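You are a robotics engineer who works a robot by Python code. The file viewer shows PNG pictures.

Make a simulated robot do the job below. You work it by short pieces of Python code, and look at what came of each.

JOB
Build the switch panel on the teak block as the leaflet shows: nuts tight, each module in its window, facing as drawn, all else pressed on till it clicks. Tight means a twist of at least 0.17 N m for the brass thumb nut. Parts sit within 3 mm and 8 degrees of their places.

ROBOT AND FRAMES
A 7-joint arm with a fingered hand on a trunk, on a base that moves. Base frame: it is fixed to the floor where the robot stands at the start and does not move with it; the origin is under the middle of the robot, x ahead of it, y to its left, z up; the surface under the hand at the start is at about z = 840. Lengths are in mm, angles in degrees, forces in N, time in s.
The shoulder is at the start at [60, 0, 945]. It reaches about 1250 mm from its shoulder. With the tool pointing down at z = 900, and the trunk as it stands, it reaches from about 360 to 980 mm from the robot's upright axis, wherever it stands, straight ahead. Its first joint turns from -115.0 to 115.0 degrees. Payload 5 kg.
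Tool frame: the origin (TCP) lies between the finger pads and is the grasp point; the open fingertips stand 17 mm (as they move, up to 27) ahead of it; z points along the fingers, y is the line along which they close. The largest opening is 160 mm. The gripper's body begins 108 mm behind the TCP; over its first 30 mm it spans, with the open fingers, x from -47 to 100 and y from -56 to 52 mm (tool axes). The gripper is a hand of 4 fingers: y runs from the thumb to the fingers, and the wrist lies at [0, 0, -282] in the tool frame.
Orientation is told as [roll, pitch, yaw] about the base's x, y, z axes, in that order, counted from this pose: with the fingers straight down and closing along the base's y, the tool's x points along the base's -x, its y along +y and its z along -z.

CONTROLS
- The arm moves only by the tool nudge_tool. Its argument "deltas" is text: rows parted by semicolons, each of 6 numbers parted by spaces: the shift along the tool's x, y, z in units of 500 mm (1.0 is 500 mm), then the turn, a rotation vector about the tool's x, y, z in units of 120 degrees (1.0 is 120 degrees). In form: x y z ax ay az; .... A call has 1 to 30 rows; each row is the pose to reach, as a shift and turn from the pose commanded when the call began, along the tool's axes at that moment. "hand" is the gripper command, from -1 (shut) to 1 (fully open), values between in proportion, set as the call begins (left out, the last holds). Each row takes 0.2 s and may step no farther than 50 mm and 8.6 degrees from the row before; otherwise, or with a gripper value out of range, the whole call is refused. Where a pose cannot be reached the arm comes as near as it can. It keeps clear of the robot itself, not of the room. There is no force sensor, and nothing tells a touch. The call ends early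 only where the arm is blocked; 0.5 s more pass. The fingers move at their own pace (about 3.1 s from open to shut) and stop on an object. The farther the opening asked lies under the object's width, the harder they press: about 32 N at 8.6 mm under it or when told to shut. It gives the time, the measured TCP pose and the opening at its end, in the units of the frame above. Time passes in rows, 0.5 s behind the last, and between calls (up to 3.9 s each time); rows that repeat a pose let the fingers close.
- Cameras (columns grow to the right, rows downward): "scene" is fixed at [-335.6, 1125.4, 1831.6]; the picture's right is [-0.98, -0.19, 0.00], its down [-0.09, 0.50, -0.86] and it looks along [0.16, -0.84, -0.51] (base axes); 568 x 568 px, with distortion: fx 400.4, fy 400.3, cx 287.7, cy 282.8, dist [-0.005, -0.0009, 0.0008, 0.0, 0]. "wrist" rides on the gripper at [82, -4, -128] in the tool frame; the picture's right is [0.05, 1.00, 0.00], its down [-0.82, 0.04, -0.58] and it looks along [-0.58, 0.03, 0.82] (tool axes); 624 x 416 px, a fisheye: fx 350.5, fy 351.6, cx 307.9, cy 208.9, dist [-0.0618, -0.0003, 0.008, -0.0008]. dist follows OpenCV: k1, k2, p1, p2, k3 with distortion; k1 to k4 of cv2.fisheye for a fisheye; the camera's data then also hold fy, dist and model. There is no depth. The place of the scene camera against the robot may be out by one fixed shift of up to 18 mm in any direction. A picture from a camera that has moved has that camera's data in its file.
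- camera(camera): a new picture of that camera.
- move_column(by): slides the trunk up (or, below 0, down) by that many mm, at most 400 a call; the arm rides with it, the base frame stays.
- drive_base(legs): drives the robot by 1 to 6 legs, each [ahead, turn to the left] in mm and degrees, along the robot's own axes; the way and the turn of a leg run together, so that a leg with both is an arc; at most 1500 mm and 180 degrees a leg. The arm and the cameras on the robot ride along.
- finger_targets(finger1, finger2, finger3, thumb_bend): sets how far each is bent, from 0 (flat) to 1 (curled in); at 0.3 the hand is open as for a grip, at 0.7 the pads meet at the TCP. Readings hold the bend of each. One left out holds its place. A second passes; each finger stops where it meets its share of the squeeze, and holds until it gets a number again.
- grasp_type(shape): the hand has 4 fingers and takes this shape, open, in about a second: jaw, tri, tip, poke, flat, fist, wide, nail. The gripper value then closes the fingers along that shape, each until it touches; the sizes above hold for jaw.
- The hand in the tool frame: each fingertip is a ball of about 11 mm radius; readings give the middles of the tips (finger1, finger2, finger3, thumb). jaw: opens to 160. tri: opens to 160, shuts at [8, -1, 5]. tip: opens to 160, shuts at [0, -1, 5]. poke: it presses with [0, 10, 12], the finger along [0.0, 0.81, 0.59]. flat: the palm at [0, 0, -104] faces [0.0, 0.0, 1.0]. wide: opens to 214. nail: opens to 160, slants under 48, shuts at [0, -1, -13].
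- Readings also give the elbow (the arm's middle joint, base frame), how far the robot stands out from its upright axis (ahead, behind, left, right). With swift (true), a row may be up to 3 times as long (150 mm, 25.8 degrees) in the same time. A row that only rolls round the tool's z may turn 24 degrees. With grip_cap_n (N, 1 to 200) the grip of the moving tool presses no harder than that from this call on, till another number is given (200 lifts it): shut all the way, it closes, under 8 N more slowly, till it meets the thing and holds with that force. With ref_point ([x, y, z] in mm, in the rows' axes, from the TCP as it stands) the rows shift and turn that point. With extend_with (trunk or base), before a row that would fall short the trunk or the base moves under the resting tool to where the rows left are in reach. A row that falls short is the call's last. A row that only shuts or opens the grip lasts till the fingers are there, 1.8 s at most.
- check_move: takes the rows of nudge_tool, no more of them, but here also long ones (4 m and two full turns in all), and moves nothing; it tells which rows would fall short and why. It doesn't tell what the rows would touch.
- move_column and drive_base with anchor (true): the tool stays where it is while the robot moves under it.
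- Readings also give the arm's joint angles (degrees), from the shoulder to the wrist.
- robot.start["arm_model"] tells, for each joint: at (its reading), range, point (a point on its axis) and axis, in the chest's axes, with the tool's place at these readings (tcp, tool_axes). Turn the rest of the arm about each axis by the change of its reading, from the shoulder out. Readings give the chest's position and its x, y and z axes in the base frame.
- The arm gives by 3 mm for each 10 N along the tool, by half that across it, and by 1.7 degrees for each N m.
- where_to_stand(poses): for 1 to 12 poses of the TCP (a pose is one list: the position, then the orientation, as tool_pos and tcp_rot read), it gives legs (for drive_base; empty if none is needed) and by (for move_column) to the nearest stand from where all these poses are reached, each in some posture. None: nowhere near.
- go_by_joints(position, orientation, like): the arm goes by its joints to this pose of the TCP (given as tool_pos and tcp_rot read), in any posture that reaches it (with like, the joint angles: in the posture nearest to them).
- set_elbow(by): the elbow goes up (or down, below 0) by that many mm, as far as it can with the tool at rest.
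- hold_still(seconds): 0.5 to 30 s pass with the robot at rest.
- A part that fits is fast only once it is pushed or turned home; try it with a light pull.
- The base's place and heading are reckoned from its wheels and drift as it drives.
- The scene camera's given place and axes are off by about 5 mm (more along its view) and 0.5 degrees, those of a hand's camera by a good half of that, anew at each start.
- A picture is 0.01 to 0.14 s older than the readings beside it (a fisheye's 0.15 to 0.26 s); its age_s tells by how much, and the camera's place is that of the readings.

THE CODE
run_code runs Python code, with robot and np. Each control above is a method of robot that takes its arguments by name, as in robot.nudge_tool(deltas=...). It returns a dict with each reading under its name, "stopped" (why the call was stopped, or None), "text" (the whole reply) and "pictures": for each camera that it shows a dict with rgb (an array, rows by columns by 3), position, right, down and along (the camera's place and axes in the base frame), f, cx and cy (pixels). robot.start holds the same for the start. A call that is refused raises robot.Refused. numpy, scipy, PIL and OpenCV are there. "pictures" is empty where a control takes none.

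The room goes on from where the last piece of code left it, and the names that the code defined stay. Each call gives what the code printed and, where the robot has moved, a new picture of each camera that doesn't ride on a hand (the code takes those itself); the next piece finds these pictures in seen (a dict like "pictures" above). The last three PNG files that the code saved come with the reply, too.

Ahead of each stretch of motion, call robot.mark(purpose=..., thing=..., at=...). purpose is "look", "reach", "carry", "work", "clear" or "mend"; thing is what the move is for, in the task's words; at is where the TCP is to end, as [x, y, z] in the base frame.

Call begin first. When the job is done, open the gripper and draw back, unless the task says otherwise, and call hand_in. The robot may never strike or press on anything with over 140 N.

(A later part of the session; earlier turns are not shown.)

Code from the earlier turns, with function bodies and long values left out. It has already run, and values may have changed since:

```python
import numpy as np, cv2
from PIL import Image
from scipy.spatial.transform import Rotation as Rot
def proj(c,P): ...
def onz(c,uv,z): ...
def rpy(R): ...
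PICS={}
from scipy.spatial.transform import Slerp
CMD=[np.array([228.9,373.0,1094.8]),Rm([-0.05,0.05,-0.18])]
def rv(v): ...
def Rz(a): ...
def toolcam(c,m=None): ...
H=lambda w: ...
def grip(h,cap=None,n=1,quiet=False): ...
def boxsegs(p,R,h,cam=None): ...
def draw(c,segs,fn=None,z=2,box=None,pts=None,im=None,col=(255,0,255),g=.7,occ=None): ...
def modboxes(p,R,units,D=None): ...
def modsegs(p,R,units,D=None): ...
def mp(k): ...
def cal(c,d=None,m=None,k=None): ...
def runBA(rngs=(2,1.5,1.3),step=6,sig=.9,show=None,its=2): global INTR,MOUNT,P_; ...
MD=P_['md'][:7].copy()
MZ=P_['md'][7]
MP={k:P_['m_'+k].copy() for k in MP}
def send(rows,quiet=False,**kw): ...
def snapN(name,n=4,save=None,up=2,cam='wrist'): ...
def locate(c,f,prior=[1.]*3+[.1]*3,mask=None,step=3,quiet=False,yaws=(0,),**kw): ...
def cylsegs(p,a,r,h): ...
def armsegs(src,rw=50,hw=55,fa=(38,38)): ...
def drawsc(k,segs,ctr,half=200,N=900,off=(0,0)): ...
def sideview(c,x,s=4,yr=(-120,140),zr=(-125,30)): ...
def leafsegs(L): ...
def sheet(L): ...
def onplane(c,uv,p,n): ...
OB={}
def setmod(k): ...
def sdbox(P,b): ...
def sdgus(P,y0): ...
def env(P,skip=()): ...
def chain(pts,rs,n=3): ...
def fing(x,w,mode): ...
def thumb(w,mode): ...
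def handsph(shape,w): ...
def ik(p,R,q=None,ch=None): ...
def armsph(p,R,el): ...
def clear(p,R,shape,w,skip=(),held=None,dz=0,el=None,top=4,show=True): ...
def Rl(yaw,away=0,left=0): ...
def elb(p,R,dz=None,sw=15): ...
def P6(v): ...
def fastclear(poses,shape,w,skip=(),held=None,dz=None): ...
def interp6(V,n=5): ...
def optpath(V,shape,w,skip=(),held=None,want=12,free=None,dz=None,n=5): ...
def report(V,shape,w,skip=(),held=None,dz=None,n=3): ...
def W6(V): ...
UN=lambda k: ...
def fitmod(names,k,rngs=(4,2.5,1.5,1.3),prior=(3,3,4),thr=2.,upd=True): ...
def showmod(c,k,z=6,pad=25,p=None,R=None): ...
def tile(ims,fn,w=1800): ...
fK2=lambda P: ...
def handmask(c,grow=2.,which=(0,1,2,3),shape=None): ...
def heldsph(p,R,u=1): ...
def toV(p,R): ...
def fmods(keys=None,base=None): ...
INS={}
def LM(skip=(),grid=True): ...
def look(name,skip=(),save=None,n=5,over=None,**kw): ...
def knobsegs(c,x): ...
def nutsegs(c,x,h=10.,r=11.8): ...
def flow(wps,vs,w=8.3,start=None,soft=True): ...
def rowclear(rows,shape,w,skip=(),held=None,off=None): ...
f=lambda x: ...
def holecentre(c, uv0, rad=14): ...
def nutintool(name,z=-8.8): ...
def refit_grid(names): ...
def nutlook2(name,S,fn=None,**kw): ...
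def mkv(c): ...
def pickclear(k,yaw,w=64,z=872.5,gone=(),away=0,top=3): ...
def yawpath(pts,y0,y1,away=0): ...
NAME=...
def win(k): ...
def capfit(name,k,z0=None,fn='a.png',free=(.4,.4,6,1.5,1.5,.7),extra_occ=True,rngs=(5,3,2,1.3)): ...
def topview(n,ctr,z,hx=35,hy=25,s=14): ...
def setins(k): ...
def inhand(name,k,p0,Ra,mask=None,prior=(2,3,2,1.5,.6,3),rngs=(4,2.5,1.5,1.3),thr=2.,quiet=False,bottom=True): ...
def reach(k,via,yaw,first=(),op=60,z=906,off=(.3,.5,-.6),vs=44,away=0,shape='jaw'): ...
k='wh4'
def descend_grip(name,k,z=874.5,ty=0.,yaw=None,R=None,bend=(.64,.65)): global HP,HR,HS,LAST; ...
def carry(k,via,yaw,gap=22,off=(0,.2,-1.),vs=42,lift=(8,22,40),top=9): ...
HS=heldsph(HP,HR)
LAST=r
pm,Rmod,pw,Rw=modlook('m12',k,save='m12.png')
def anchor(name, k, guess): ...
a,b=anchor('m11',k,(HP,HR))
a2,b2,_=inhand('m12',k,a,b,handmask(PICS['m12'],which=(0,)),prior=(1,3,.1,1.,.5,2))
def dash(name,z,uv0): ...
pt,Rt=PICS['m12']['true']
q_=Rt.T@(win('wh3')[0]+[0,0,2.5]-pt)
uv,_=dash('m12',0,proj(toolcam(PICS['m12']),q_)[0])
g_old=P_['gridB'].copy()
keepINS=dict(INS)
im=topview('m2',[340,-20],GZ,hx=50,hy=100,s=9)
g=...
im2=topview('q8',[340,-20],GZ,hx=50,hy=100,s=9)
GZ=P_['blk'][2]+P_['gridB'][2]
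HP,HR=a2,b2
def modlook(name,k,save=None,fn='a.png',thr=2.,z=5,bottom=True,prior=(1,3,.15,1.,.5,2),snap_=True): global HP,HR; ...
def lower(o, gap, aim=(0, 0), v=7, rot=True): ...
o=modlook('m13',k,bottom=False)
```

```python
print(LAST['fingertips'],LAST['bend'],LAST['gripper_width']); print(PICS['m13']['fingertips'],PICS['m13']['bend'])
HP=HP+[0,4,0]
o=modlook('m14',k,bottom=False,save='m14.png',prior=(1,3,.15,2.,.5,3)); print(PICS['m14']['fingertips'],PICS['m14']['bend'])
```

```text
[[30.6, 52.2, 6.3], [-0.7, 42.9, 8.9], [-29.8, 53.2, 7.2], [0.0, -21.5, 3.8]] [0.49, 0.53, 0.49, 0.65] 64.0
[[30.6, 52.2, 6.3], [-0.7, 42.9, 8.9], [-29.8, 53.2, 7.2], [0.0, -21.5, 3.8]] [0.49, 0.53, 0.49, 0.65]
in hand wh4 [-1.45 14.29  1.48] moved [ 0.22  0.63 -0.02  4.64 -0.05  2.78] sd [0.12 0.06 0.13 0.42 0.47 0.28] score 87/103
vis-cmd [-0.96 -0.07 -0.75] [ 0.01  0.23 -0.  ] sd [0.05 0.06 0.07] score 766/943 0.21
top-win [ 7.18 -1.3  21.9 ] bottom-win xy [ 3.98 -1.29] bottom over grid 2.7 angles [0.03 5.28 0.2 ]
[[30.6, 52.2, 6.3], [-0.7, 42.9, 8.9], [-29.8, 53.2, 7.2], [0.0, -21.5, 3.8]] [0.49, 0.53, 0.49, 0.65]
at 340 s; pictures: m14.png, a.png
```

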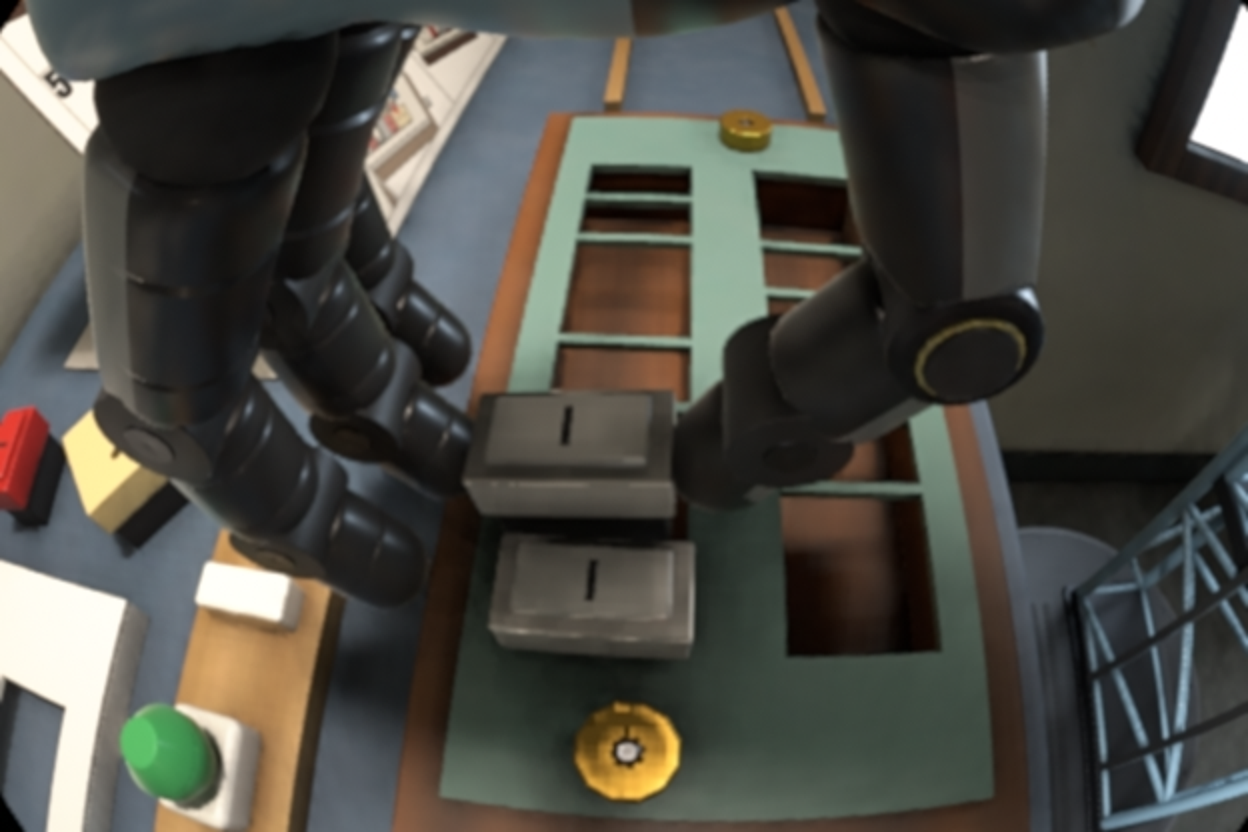

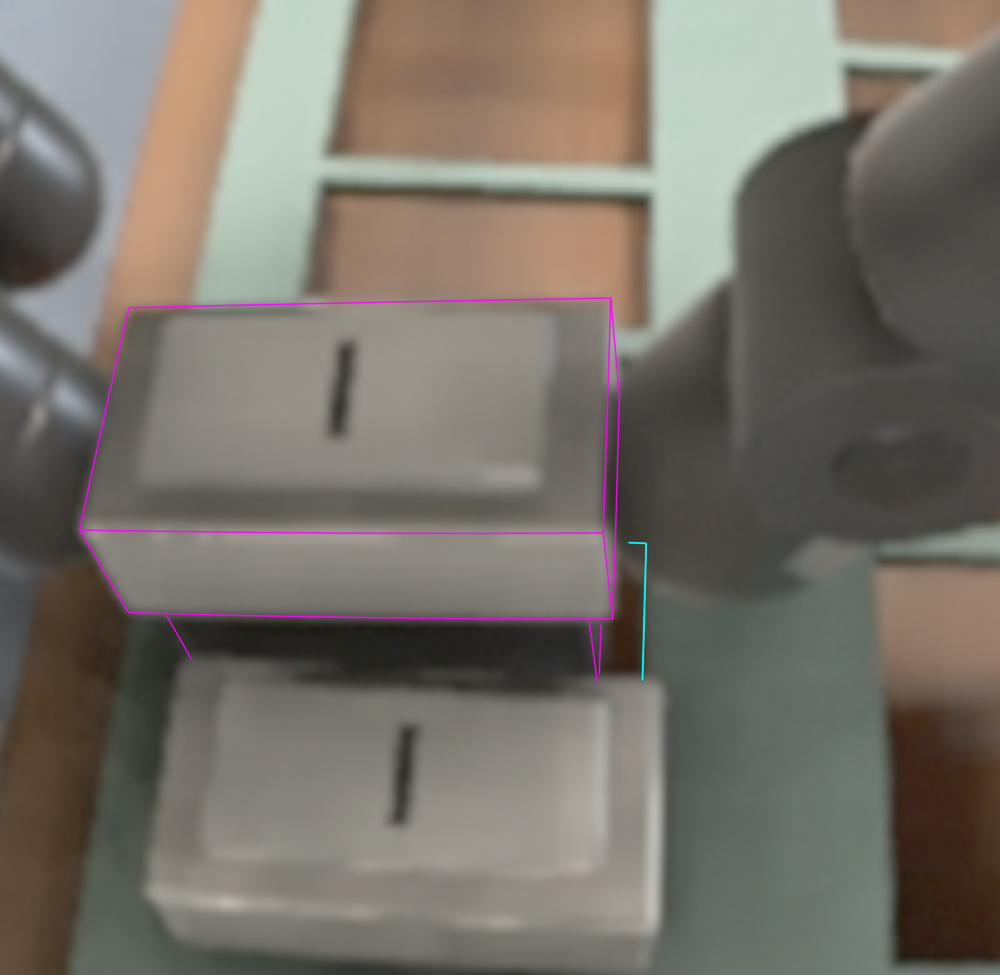

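```python
def align(o,aim=(0,0),gap=None,f=(.5,1,1)):
    p=CMD[0].copy(); R=CMD[1].copy(); dR=rv(-o['ang']*f); foot=o['bot']-(o['pm']-R@HP)
    d=np.r_[np.array(aim)-o['e'],0 if gap is None else gap-o['gap']]-(dR@foot-foot); return p+d,dR@R
q,R2=align(o,aim=(0,-.2),gap=2.8,f=(.5,.9,1))
r=send(flow([(q,R2)],4,w=2.5)); print(r['fingertips'])
HR=HR.copy(); o=modlook('m15',k,bottom=False,prior=(1,3,.15,2.,.5,3))
```

```text
t 340.9 pos [342.6, 31.4, 918.9] rot [5.6, -0.5, -90.2] err [-0.4 -1.  -1.6] [ 0.1  0.  -0.1] w 64.0 stop None
[[30.6, 52.2, 6.3], [-0.7, 42.9, 8.9], [-29.8, 53.2, 7.2], [0.0, -21.5, 3.8]]
frames off [1.  5.7 1.8 1.1 2.4 4.6]
in hand wh4 [-1.42 14.41  1.42] moved [ 0.03  0.12 -0.06  0.5   0.01  0.28] sd [0.12 0.06 0.13 0.36 0.47 0.24] score 89/110
vis-cmd [-1.49 -1.06 -1.9 ] [ 0.03  0.13 -0.19] sd [0.05 0.06 0.07] score 801/997 0.24
top-win [-0.1  -1.21 21.13] bottom-win xy [-0.66 -1.17] bottom over grid 1.8 angles [ 0.07  0.93 -0.47]
at 341 s; pictures: scene, a.png
```

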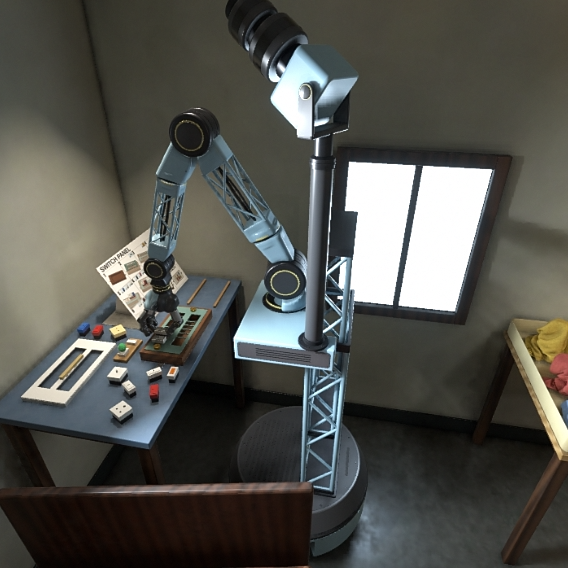

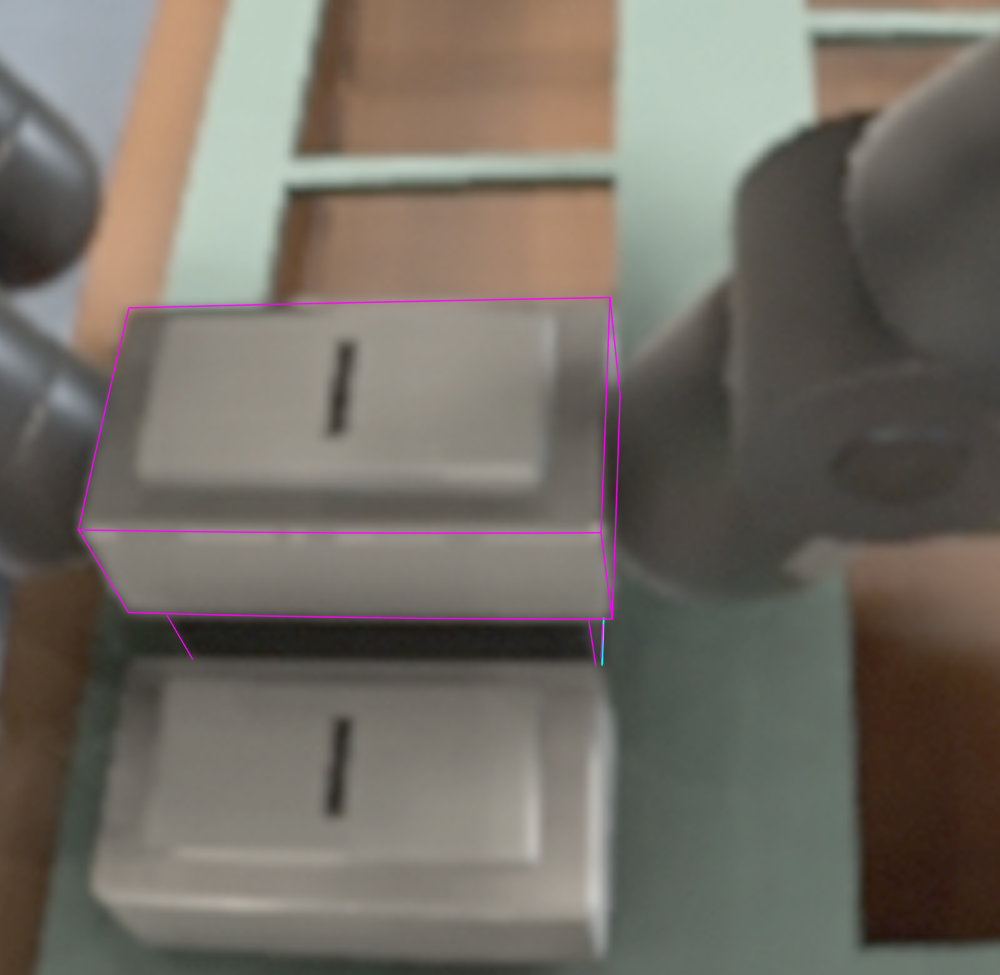

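```python
p=CMD[0].copy(); R=Rz(.3)@CMD[1]; d=np.array([.6,1.1,0])
r=send([(p+d+[0,0,z],R) for z in(0,-1.5,-3.5,-5.5,-7.5,-8)]); print(r['fingertips'])
o=modlook('m16',k,bottom=False,prior=(1,3,1.5,2.,.5,3))
```

```text
t 342.4 pos [342.7, 32.8, 911.4] rot [5.7, -0.6, -89.7] err [-0.9 -0.7 -1.1] [-0.  -0.1  0.1] w 64.0 stop None
[[30.6, 52.2, 6.3], [-0.7, 42.9, 8.9], [-29.8, 53.2, 7.2], [0.0, -21.5, 3.8]]
in hand wh4 [-2.49 14.49  2.93] moved [-1.07  0.08  1.51 -3.12  0.02 -1.85] sd [0.16 0.06 0.22 0.34 0.47 0.23] score 96/123
vis-cmd [-1.3  -0.51 -0.21] [-0.03  0.13 -0.04] sd [0.05 0.06 0.07] score 783/979 0.24
top-win [ 0.94 -0.54 13.34] bottom-win xy [ 2.26 -0.61] bottom over grid -6.0 angles [-0.16 -2.18  1.86]
at 342 s; pictures: scene, a.png
```

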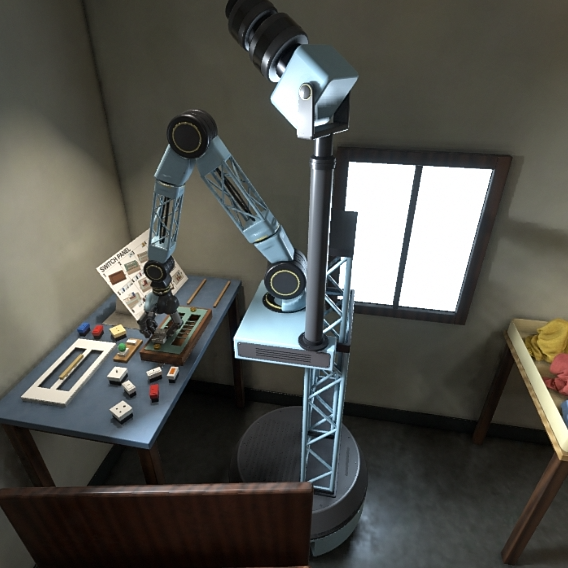

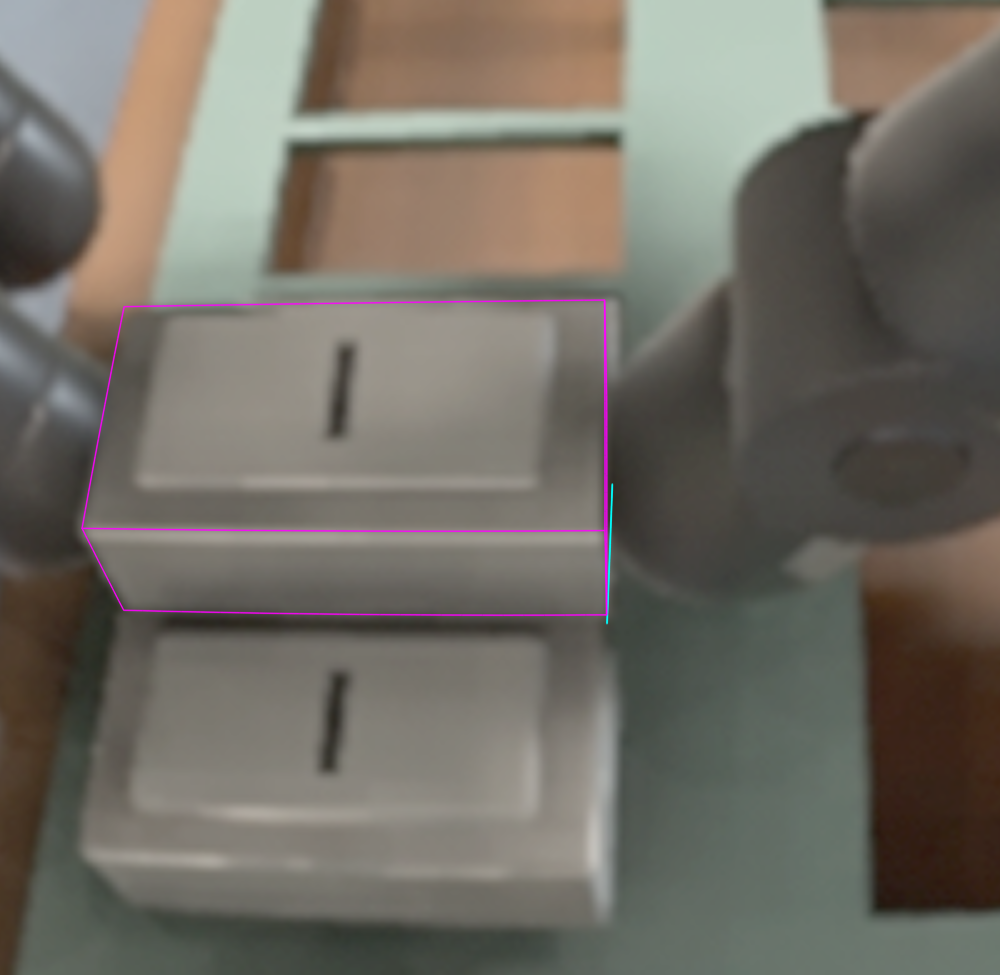

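```python
def thumbpress(k,name,yaw,op,first,off,htop=2.5,F=8.5,shape='jaw',proud=8,dy=0.):
    pw,Rw=win(k); Rp=Rl(yaw); ty=-(op/2+12.5)
    q=pw+[0,dy,htop]-Rp@[0,ty,20]-off
    robot.mark(purpose='work',thing=NAME[k],at=[round(float(v)) for v in q+off])
    st=first[-1]; top=max(st[0][2],q[2]+proud+3)
    rows=list(first)+flow([(np.r_[(st[0][:2]+q[:2])/2,top+1],Slerp([0,1],Rot.from_matrix([st[1],Rp]))(.6).as_matrix()),(q+[0,0,proud+3],Rp)],22,start=st,soft=False)
    rows+=[(q+[0,0,z],Rp) for z in(proud-2,(proud-4)/2-1,-3,-F+1.5,-F,-F)]
    clear(q+off-[0,0,3],Rp,shape,op,skip=('block',),el=elb(q,Rp),top=3)
    r=send(rows,hand=H(op)); c=look(name); pt,Rt=PICS[name]['true']; tc_=pt+Rt@[0,ty,4]
    print('thumb centre - seat',tc_-pw-[0,0,htop+16.1],'force ~%.0f N'%((pt[2]-CMD[0][2]-off[2])/.3)); x=capfit(name,k); return q,Rp
p=CMD[0].copy(); R=CMD[1].copy()
r=send([(p+[0,0,z],R) for z in(-3,-5.5,-6.5)])
p=CMD[0].copy()
q,Rp=thumbpress(k,'m17',-90.3,74,[(p,R),(p+[3,0,2],R),(p+[8,0,12],R),(p+[14,0,25],R)],np.array([-.5,0,-1.]),proud=8)
setins(k)
```

```text
t 343.1 pos [343.4, 32.0, 906.4] rot [5.7, -0.6, -89.7] err [-0.2 -1.5  0.4] [-0.  -0.1  0.1] w 63.7 stop None
[406.  31. 917.] [  0.   0. -90.] th/i_wh3 5 f3/grey 28 f1/fuse 31 el [ 170.  122. 1591.]
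t 346.9 pos [405.2, 29.9, 918.1] rot [-1.6, -0.1, -90.1] err [-0.9 -1.   5.7] [-0.1  1.6  0.2] w 73.3 stop None
vis-cmd [-0.61 -0.07  6.54] [-0.03  1.33  0.09] sd [0.05 0.06 0.06] score 876/1142 0.30
true [405.47  30.78 918.99] [ -1.33  -0.04 -90.21]
thumb centre - seat [-0.19 -0.15  0.09] force ~25 N
wh4 cap vs seat [ 0.36 -0.32  0.65  1.65  1.96 -0.27] sd [0.14 0.25 0.46] score 66/91
at 347 s; pictures: scene, a.png
```

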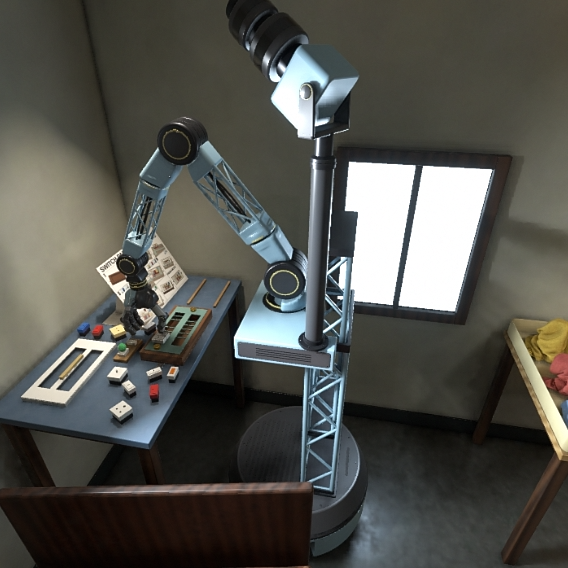

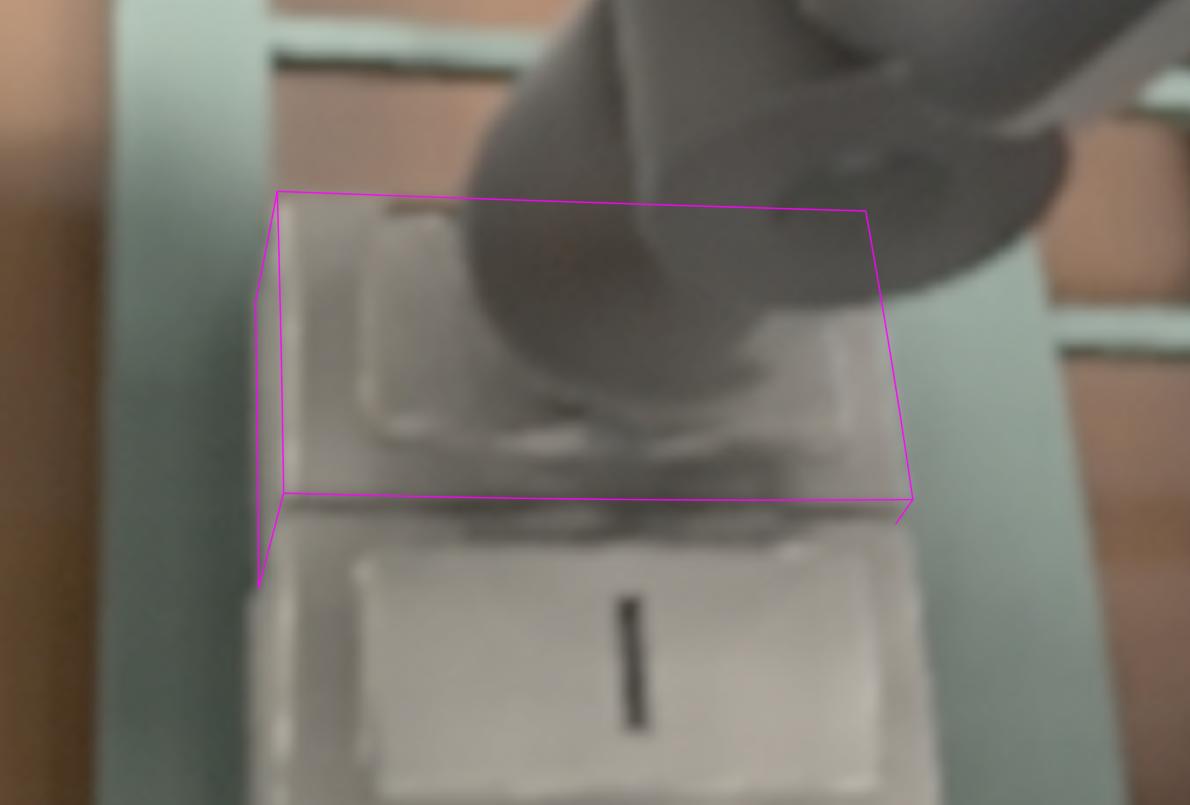

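```python
robot.mark(purpose='clear',thing=NAME[k],at=[395,45,935])
r=send([(q+[0,0,0],Rp),(q+[-2,3,10],Rp),(q+[-7,10,15],Rz(3)@Rp)])
r=robot.grasp_type(shape='tip'); LAST=r
k='org'
for op in(56,60):
  for dy in (0,2):
    p=np.r_[MP[k][:2]+[0,dy],874.5]; clear(p,Rl(5.7),'tip',op,('table',k),el=elb(p,Rl(5.7)))
r=reach(k,[[330,120,940],[265,175,925]],MP[k][2]+90,op=58,shape='tip',off=(1,-1,-1))
print(r['joint angles'],r['fingertips'])
c=look('m18',skip=(k,),save='m18.png'); fitmod(['m18'],k); Image.fromarray(showmod('m18',k,z=8)).save('b.png')
```

```text
t 348.0 pos [399.4, 40.4, 936.9] rot [0.1, 0.1, -87.5] err [ 0.3 -0.5  1. ] [ 0.1 -0.1 -0.2] w 74.4 stop None
[245. 189. 874.] [0. 0. 6.] f3/redA 6 th/block 8 f2/redA 19 f1/redA 36 el [  89.  234. 1590.]
[245. 191. 874.] [0. 0. 6.] f3/redA 7 th/block 10 f2/redA 18 f1/redA 37 el [  88.  235. 1590.]
[245. 189. 874.] [0. 0. 6.] f3/redA 6 th/block 7 f2/redA 18 f1/redA 36 el [  89.  234. 1590.]
[245. 191. 874.] [0. 0. 6.] f3/redA 7 th/block 9 f2/redA 18 f1/redA 37 el [  88.  235. 1590.]
rows 13 least clearance 15.9 ('f2', 'org') at [245. 190. 906.]
t 351.8 pos [243.2, 189.4, 905.3] rot [0.2, -0.3, 5.6] err [-1.2 -0.9 -1.7] [ 0.2 -0.3 -0.1] w 58.3 stop None
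[-13.6, 26.6, 16.0, 141.3, -29.0, 14.5, -39.7] [[29.9, 122.4, -13.4], [-0.1, 40.8, 6.6], [-29.8, 124.6, -15.1], [0.1, -42.1, 3.5]]
vis-cmd [ 0.84 -2.52 -1.94] [ 0.2  -0.23 -0.58] sd [0.08 0.11 0.11] score 780/994 0.27
true [245.23 187.82 905.06] [ 0.18 -0.25  5.11]
n,med|r| [(115, 0.29)]
org [245.23 189.09 -84.33] [0.04 0.05 0.17]
at 352 s; pictures: scene, m18.png, b.png
```

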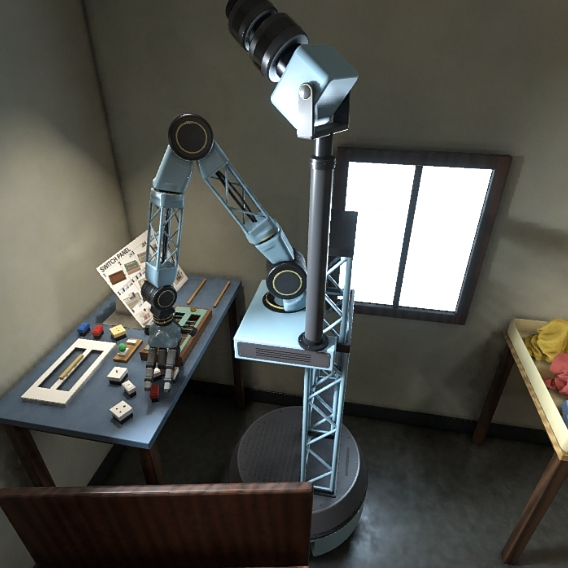

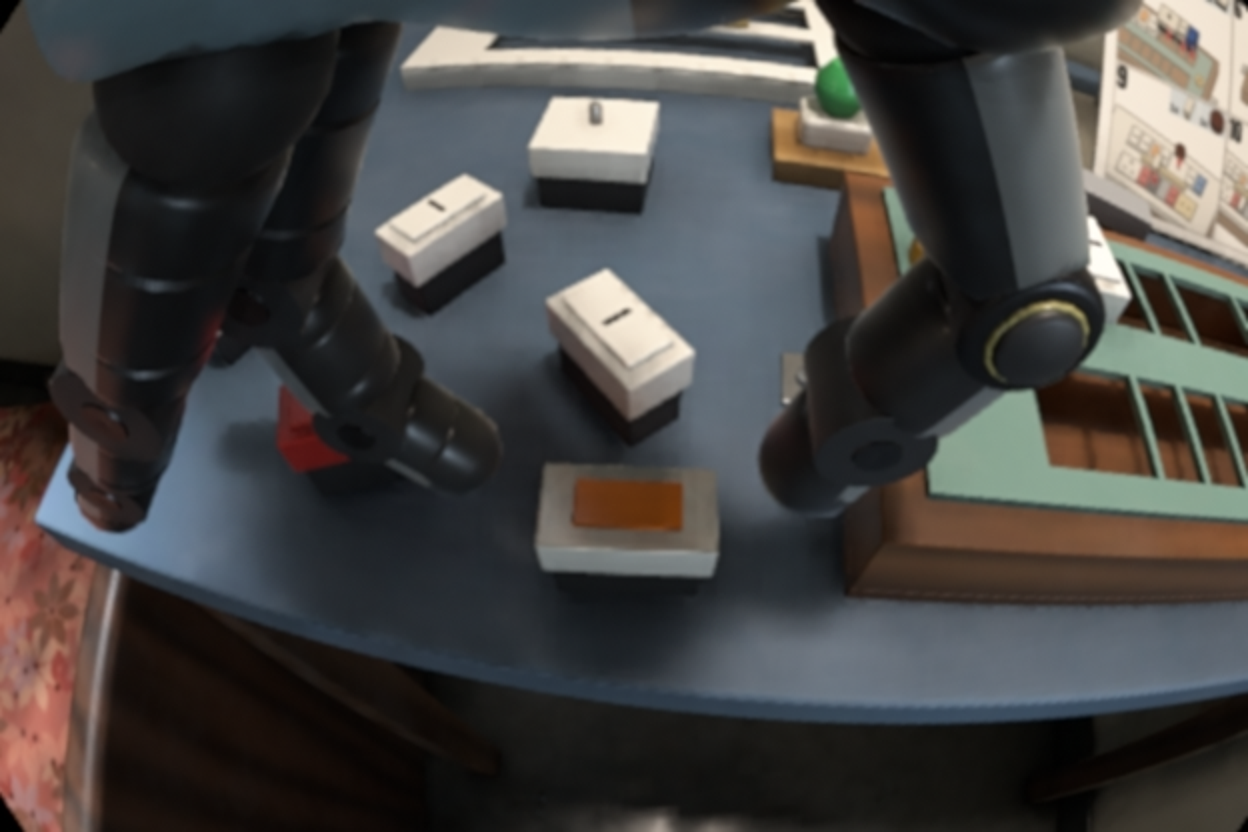

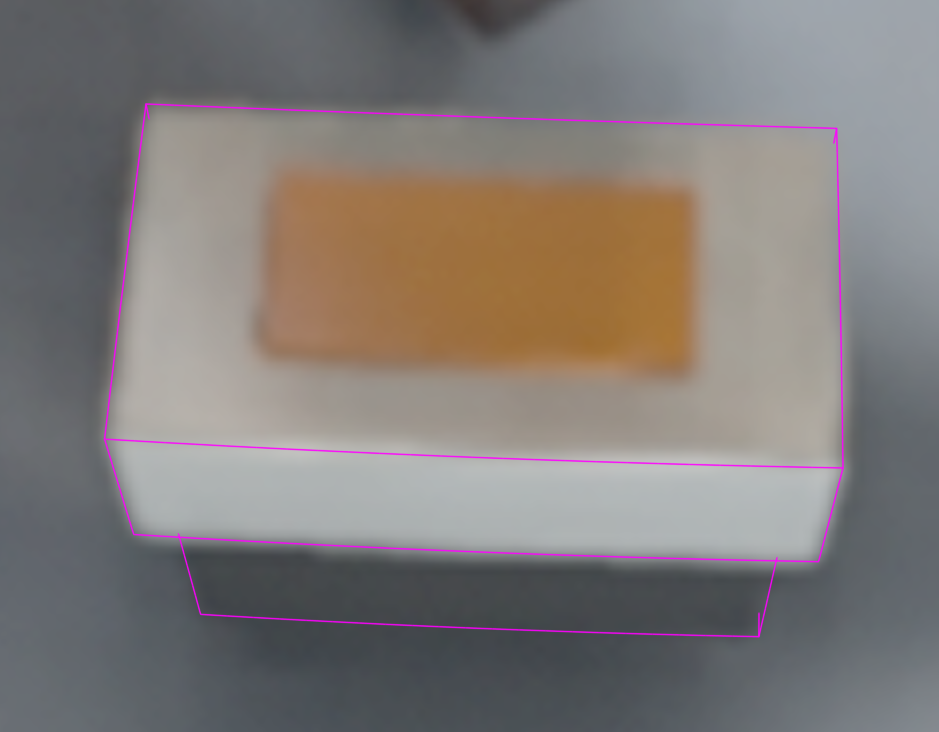

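```python
def descend(name,k,z=874.5,ty=0.,yaw=None,R=None,pic=None,dz=0):
    global HP,HR,HS
    pt,Rt=PICS[name]['true']; off=pt-CMD[0]; pm,Rmod=mp(k); dR=Rt@CMD[1].T
    if R is None:
        y=rpy(Rt)[2]; R=Rz(((MP[k][2]-y)%180-90) if yaw is None else (yaw-y+180)%360-180)@CMD[1]
    tgt=np.r_[MP[k][:2],z]-R@[0,ty,0]; tgt[2]=z; q=tgt-off; p=CMD[0].copy()
    mid=np.r_[q[:2],min(p[2]-4,q[2]+24)]
    r=send(flow([(mid,R),(q,R)],[14,11]))
    c=look(pic); pt,Rt=PICS[pic]['true']; fitmod([pic],k,prior=(1.5,1.5,2)); pm,Rmod=mp(k)
    HP,HR=Rt.T@(pm-pt),Rt.T@Rmod; HS=heldsph(HP,HR,UN(k)); print('in tool before closing',HP); return r
def carry(k,via,yaw,gap=22,off=(-.5,0,-1.),vs=42,lift=(8,24,42),top=9,flip=None):
    pw,Rw=win(k); R=Rw@HR.T
    if abs((rpy(R)[2]-yaw+180)%360-180)>90: R=Rz(180)@R
    tgt=pw+[0,0,MD[5]+gap]-R@HP-np.array(off); p=CMD[0].copy(); Ra=CMD[1].copy()
    rows=[(p+[0,0,z],Ra) for z in lift]; P=np.array([rows[-1][0]]+list(via)+[tgt+[0,0,top]],float)
    s=np.r_[0,np.cumsum(np.linalg.norm(np.diff(P,axis=0),axis=1))]; sl_=Slerp([0,s[-1]],Rot.from_matrix([Ra,R]))
    W=[(P[i],sl_(s[i]).as_matrix()) for i in range(1,len(P))]+[(tgt,R)]
    rows+=flow(W,[vs]*(len(W)-1)+[9],w=8.4,start=rows[-1])
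    c0=CMD[0].copy(); CMD[0]=rows[1][0]
    try: cl=rowclear(rows[2:],'tipc',44,skip=('table',k),held=HS)
    finally: CMD[0]=c0
    return rows,cl,[round(float(v)) for v in tgt-[0,0,gap+14]]
def gripcarry(k,rows,at,op=35,cap=12):
    r=grip(H(op),cap=cap,n=1); assert 34<r['gripper_width']<48
    robot.mark(purpose='carry',thing=NAME[k],at=at)
    r=send(rows); print(r['fingertips'],r['joint angles']); MP.pop(k,None); OB.pop(k,None); return r
r=descend('m18',k,pic='m19'); assert np.abs(HP).max()<3.5
rows,cl,at=carry(k,[[280,140,945],[335,50,955]],-90); assert cl>4
r=gripcarry(k,rows,at)
o=modlook('m20',k,save='m20.png',prior=(1,3,.3,2.,.6,3))
```

```text
t 353.1 pos [244.1, 190.5, 876.1] rot [0.2, -0.1, 6.1] err [-0.3 -1.1 -0.3] [ 0.2 -0.1 -0.1] w 58.5 stop None
frames off [1.  0.3 1.  0.9 5.6]
vis-cmd [-0.11 -1.93 -0.4 ] [ 0.25 -0.16 -0.18] sd [0.08 0.07 0.11] score 661/884 0.30
true [244.28 189.69 876.04] [ 0.24 -0.19  6.07]
n,med|r| [(106, 0.32)]
org [245.31 189.21 -84.64] [0.04 0.05 0.17]
in tool before closing [-0.97 -0.59  2.37]
rows 16 least clearance 6.8 ('held', 'i_wh4') at [358.   6. 941.]
t 354.4 pos [244.1, 190.8, 876.3] rot [0.3, -0.1, 6.1] err [-0.3 -0.8 -0.1] [ 0.3 -0.1 -0.1] w 41.2 stop None
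tips [[29.6, 110.7, -3.4], [-0.4, 29.5, 6.2], [-29.7, 113.5, -6.2], [0.1, -34.6, 3.6]] [0.12, 0.6, 0.11, 0.6]
t 358.6 pos [356.4, 6.2, 941.8] rot [0.0, -0.1, -89.4] err [-0.6 -0.3 -0.4] [0.1 0.2 0.2] w 40.7 stop None
[[30.3, 108.8, -1.7], [-0.4, 29.5, 6.2], [-30.0, 94.1, 4.0], [0.2, -32.9, 3.5]] [-1.4, 24.6, -0.6, 132.4, 0.5, 22.9, -0.5]
in hand org [-1.35  0.99  2.4 ] moved [-0.38  1.59  0.02 -0.08  0.96 -0.08] sd [0.13 0.06 0.18 0.25 0.25 0.23] score 112/136
vis-cmd [-1.63 -0.53  0.75] [0.18 0.17 0.19] sd [0.06 0.06 0.07] score 848/1030 0.23
top-win [ 0.45 -0.89 43.11] bottom-win xy [ 0.39 -0.2 ] bottom over grid 23.7 angles [1.15 0.1  0.27]
at 359 s; pictures: scene, m20.png, a.png
```

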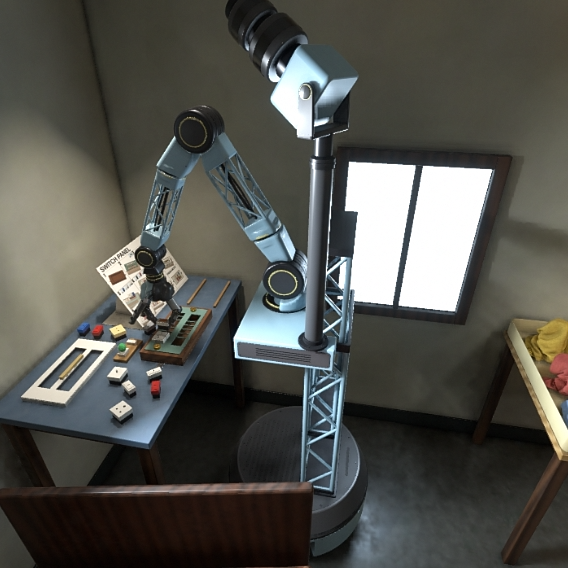

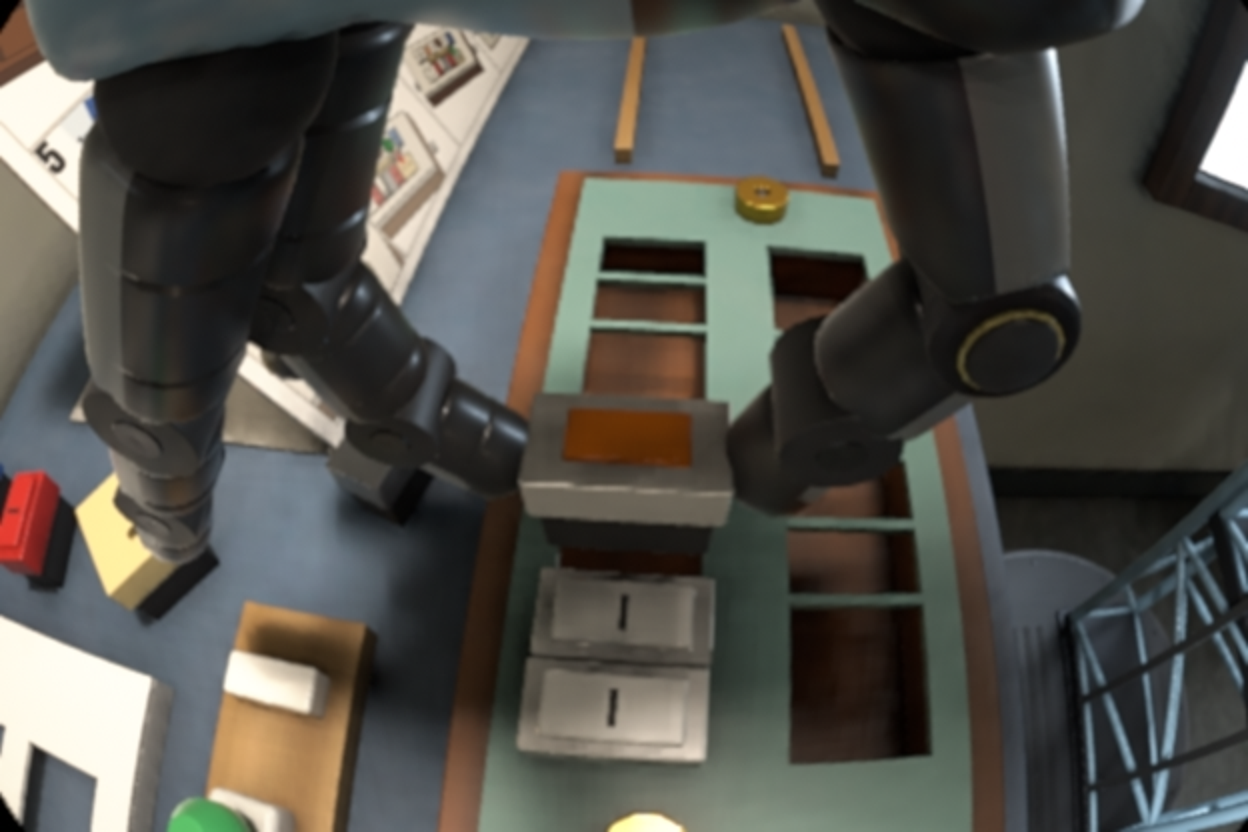

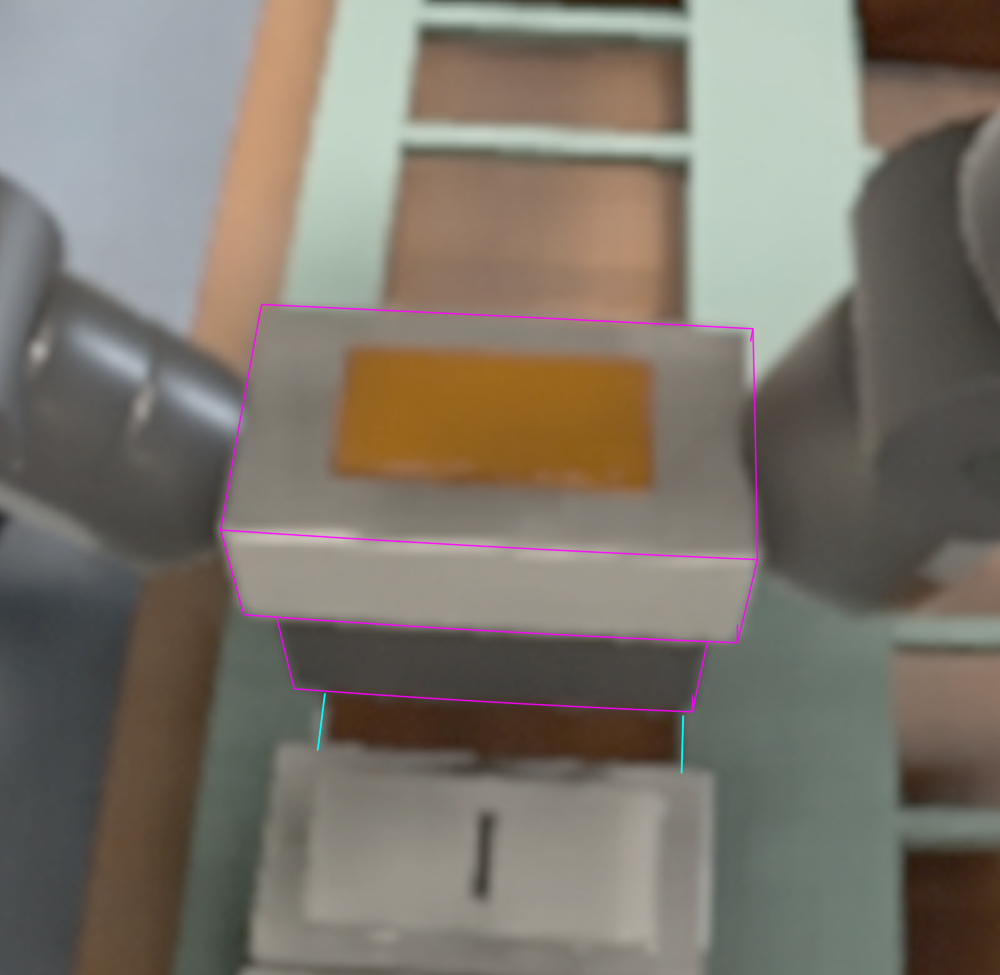

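```python
def insert(o,k,names,aim=(0,-.15),depth=6.,tol=.35):
    r=lower(o,2.8,aim=aim)
    o=modlook(names[0],k,bottom=False,prior=(.5,1.5,.15,.5,.3,.7),fn='a.png')
    assert np.abs(o['e']).max()<3 and np.abs(o['ang']).max()<3
    p=CMD[0].copy(); R=Rz(-o['ang'][2]*.8)@CMD[1]; d=np.r_[np.array(aim)-o['e'],0]; g=o['gap']; hp=HP.copy(); z0=PICS[names[0]]['true'][0][2]
    zs=np.r_[-.3,np.linspace(-1.5,-g-depth+.5,4),-g-depth] if np.abs(d).max()>tol else np.r_[np.linspace(-1.5,-g-depth+.5,4),-g-depth]
    r=send([(p+d+[0,0,z],R) for z in zs])
    o2=modlook(names[1],k,bottom=False,prior=(1,1.5,1.,1.,.5,1.),fn='b.png')
    moved=z0-PICS[names[1]]['true'][0][2]; ok=moved>g+depth-2.6 and np.abs(HP-hp).max()<1.8
    print('entered',ok,'hand went down %.1f of %.1f'%(moved,g+depth),'slip',HP-hp); return ok,o2
def finish(k,name,last,yaw,floor=903.2,op=58,htop=2.5,tilt=12,F=8.5,dy=0.,dx=0.):
    pt,Rt=PICS[last]['true']; off=pt-CMD[0]; off[2]=-1.; p=CMD[0].copy(); R=CMD[1].copy(); dz=min(floor-pt[2],0)
    if dz<-1: r=send([(p+[0,0,z],R) for z in(dz*.45,dz*.88,dz)])
    p=CMD[0].copy(); pw,Rw=win(k); proud=max(floor,pt[2]+dz)-HP[2]-pw[2]
    Rp=Rl(yaw)@rv([-tilt,0,0]); 
    if (Rp@[0,1,0])[2]<0: Rp=Rl(yaw)@rv([tilt,0,0])
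    ty=-(op/2+12.5); q=pw+[dx,dy,htop+16.1]-Rp@[0,ty,4]-off
    robot.mark(purpose='work',thing=NAME[k],at=[round(float(v)) for v in q+off])
    up=proud+htop+20+3+pw[2]-p[2]-off[2]
    first=[(p,R),(p+[0,0,1],R),(p+[0,0,up*.5],R),(p+[0,0,up]+(q-p)*[.1,.1,0],Slerp([0,1],Rot.from_matrix([R,Rp]))(.2).as_matrix())]
    rows=first+flow([(q+[0,0,proud+4],Rp)],22,w=6,start=first[-1],soft=False)
    rows+=[(q+[0,0,z],Rp) for z in(proud-2,(proud-4)/2-1,-3,-F+1.5,-F,-F)]
    clear(q+off-[0,0,3],Rp,'tip',op,skip=('block',),el=elb(q,Rp),top=3)
    r=send(rows,hand=H(op)); c=look(name); pt,Rt=PICS[name]['true']; tc_=pt+Rt@[0,ty,4]
    print('proud was %.1f'%proud,'thumb centre - seat',tc_-pw-[dx,dy,htop+16.1],'force ~%.0f N'%((pt[2]-CMD[0][2]-off[2])/.3)); x=capfit(name,k,fn='c.png'); setins(k); return q,Rp
ok,o=insert(o,k,['m21','m22']); assert ok
q,Rp=finish(k,'m23','m22',-90.3,htop=.8)
```

```text
t 359.8 pos [355.3, 5.1, 920.8] rot [0.2, -0.5, -89.8] err [-1.3 -1.8 -0.5] [0.3 0.1 0.1] w 40.7 stop None
in hand org [-1.35  0.97  2.4 ] moved [-0.01 -0.03  0.   -0.05  0.01  0.02] sd [0.1  0.06 0.13 0.38 0.3  0.26] score 83/97
vis-cmd [-1.48 -0.35  1.31] [0.18 0.2  0.04] sd [0.05 0.06 0.06] score 781/947 0.22
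top-win [ 0.14 -0.32 22.75] bottom-win xy [0.14 0.03] bottom over grid 3.4 angles [ 0.58  0.01 -0.16]
t 360.8 pos [357.1, 6.6, 912.3] rot [0.2, -0.5, -89.8] err [ 0.7 -0.1  0.4] [ 0.3  0.1 -0. ] w 40.7 stop None
frames off [2.8 0.6 5.3 2.5 0.6 3.1]
in hand org [-1.27  0.93  2.1 ] moved [ 0.09 -0.04 -0.3  -0.39 -0.01 -0.23] sd [0.17 0.07 0.24 0.51 0.48 0.33] score 74/94
vis-cmd [-1.04  0.01  1.78] [ 0.19  0.13 -0.09] sd [0.05 0.06 0.06] score 756/921 0.23
top-win [ 0.41 -0.05 14.14] bottom-win xy [0.68 0.3 ] bottom over grid -5.2 angles [ 0.58 -0.44  0.07]
entered True hand went down 8.9 of 9.4 slip [ 0.09 -0.04 -0.3 ]
t 361.7 pos [355.8, 5.9, 903.8] rot [0.3, -0.5, -89.8] err [-0.6 -0.8  2.4] [ 0.3  0.  -0. ] w 40.8 stop None
[396.   5. 924.] [ 12.   0. -90.] th/i_wh4 3 f3/leaf 23 th/i_wh3 27 el [ 145.  113. 1610.]
t 365.6 pos [388.4, 3.4, 925.5] rot [9.7, 0.0, -90.3] err [-8.3 -1.9  6.1] [ 0.   2.3 -0. ] w 60.9 stop None
vis-cmd [-9.14 -1.09  6.31] [-0.07  2.33 -0.08] sd [0.05 0.05 0.06] score 998/1252 0.26
true [387.59   4.2  925.69] [  9.67  -0.08 -90.38]
proud was 3.7 thumb centre - seat [-8.58 -1.06  0.44] force ~24 N
org cap vs seat [0.72 0.01 1.   1.94 0.52 0.35] sd [0.1  0.27 0.52] score 59/66
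at 366 s; pictures: scene, a.png, b.png, c.png
```

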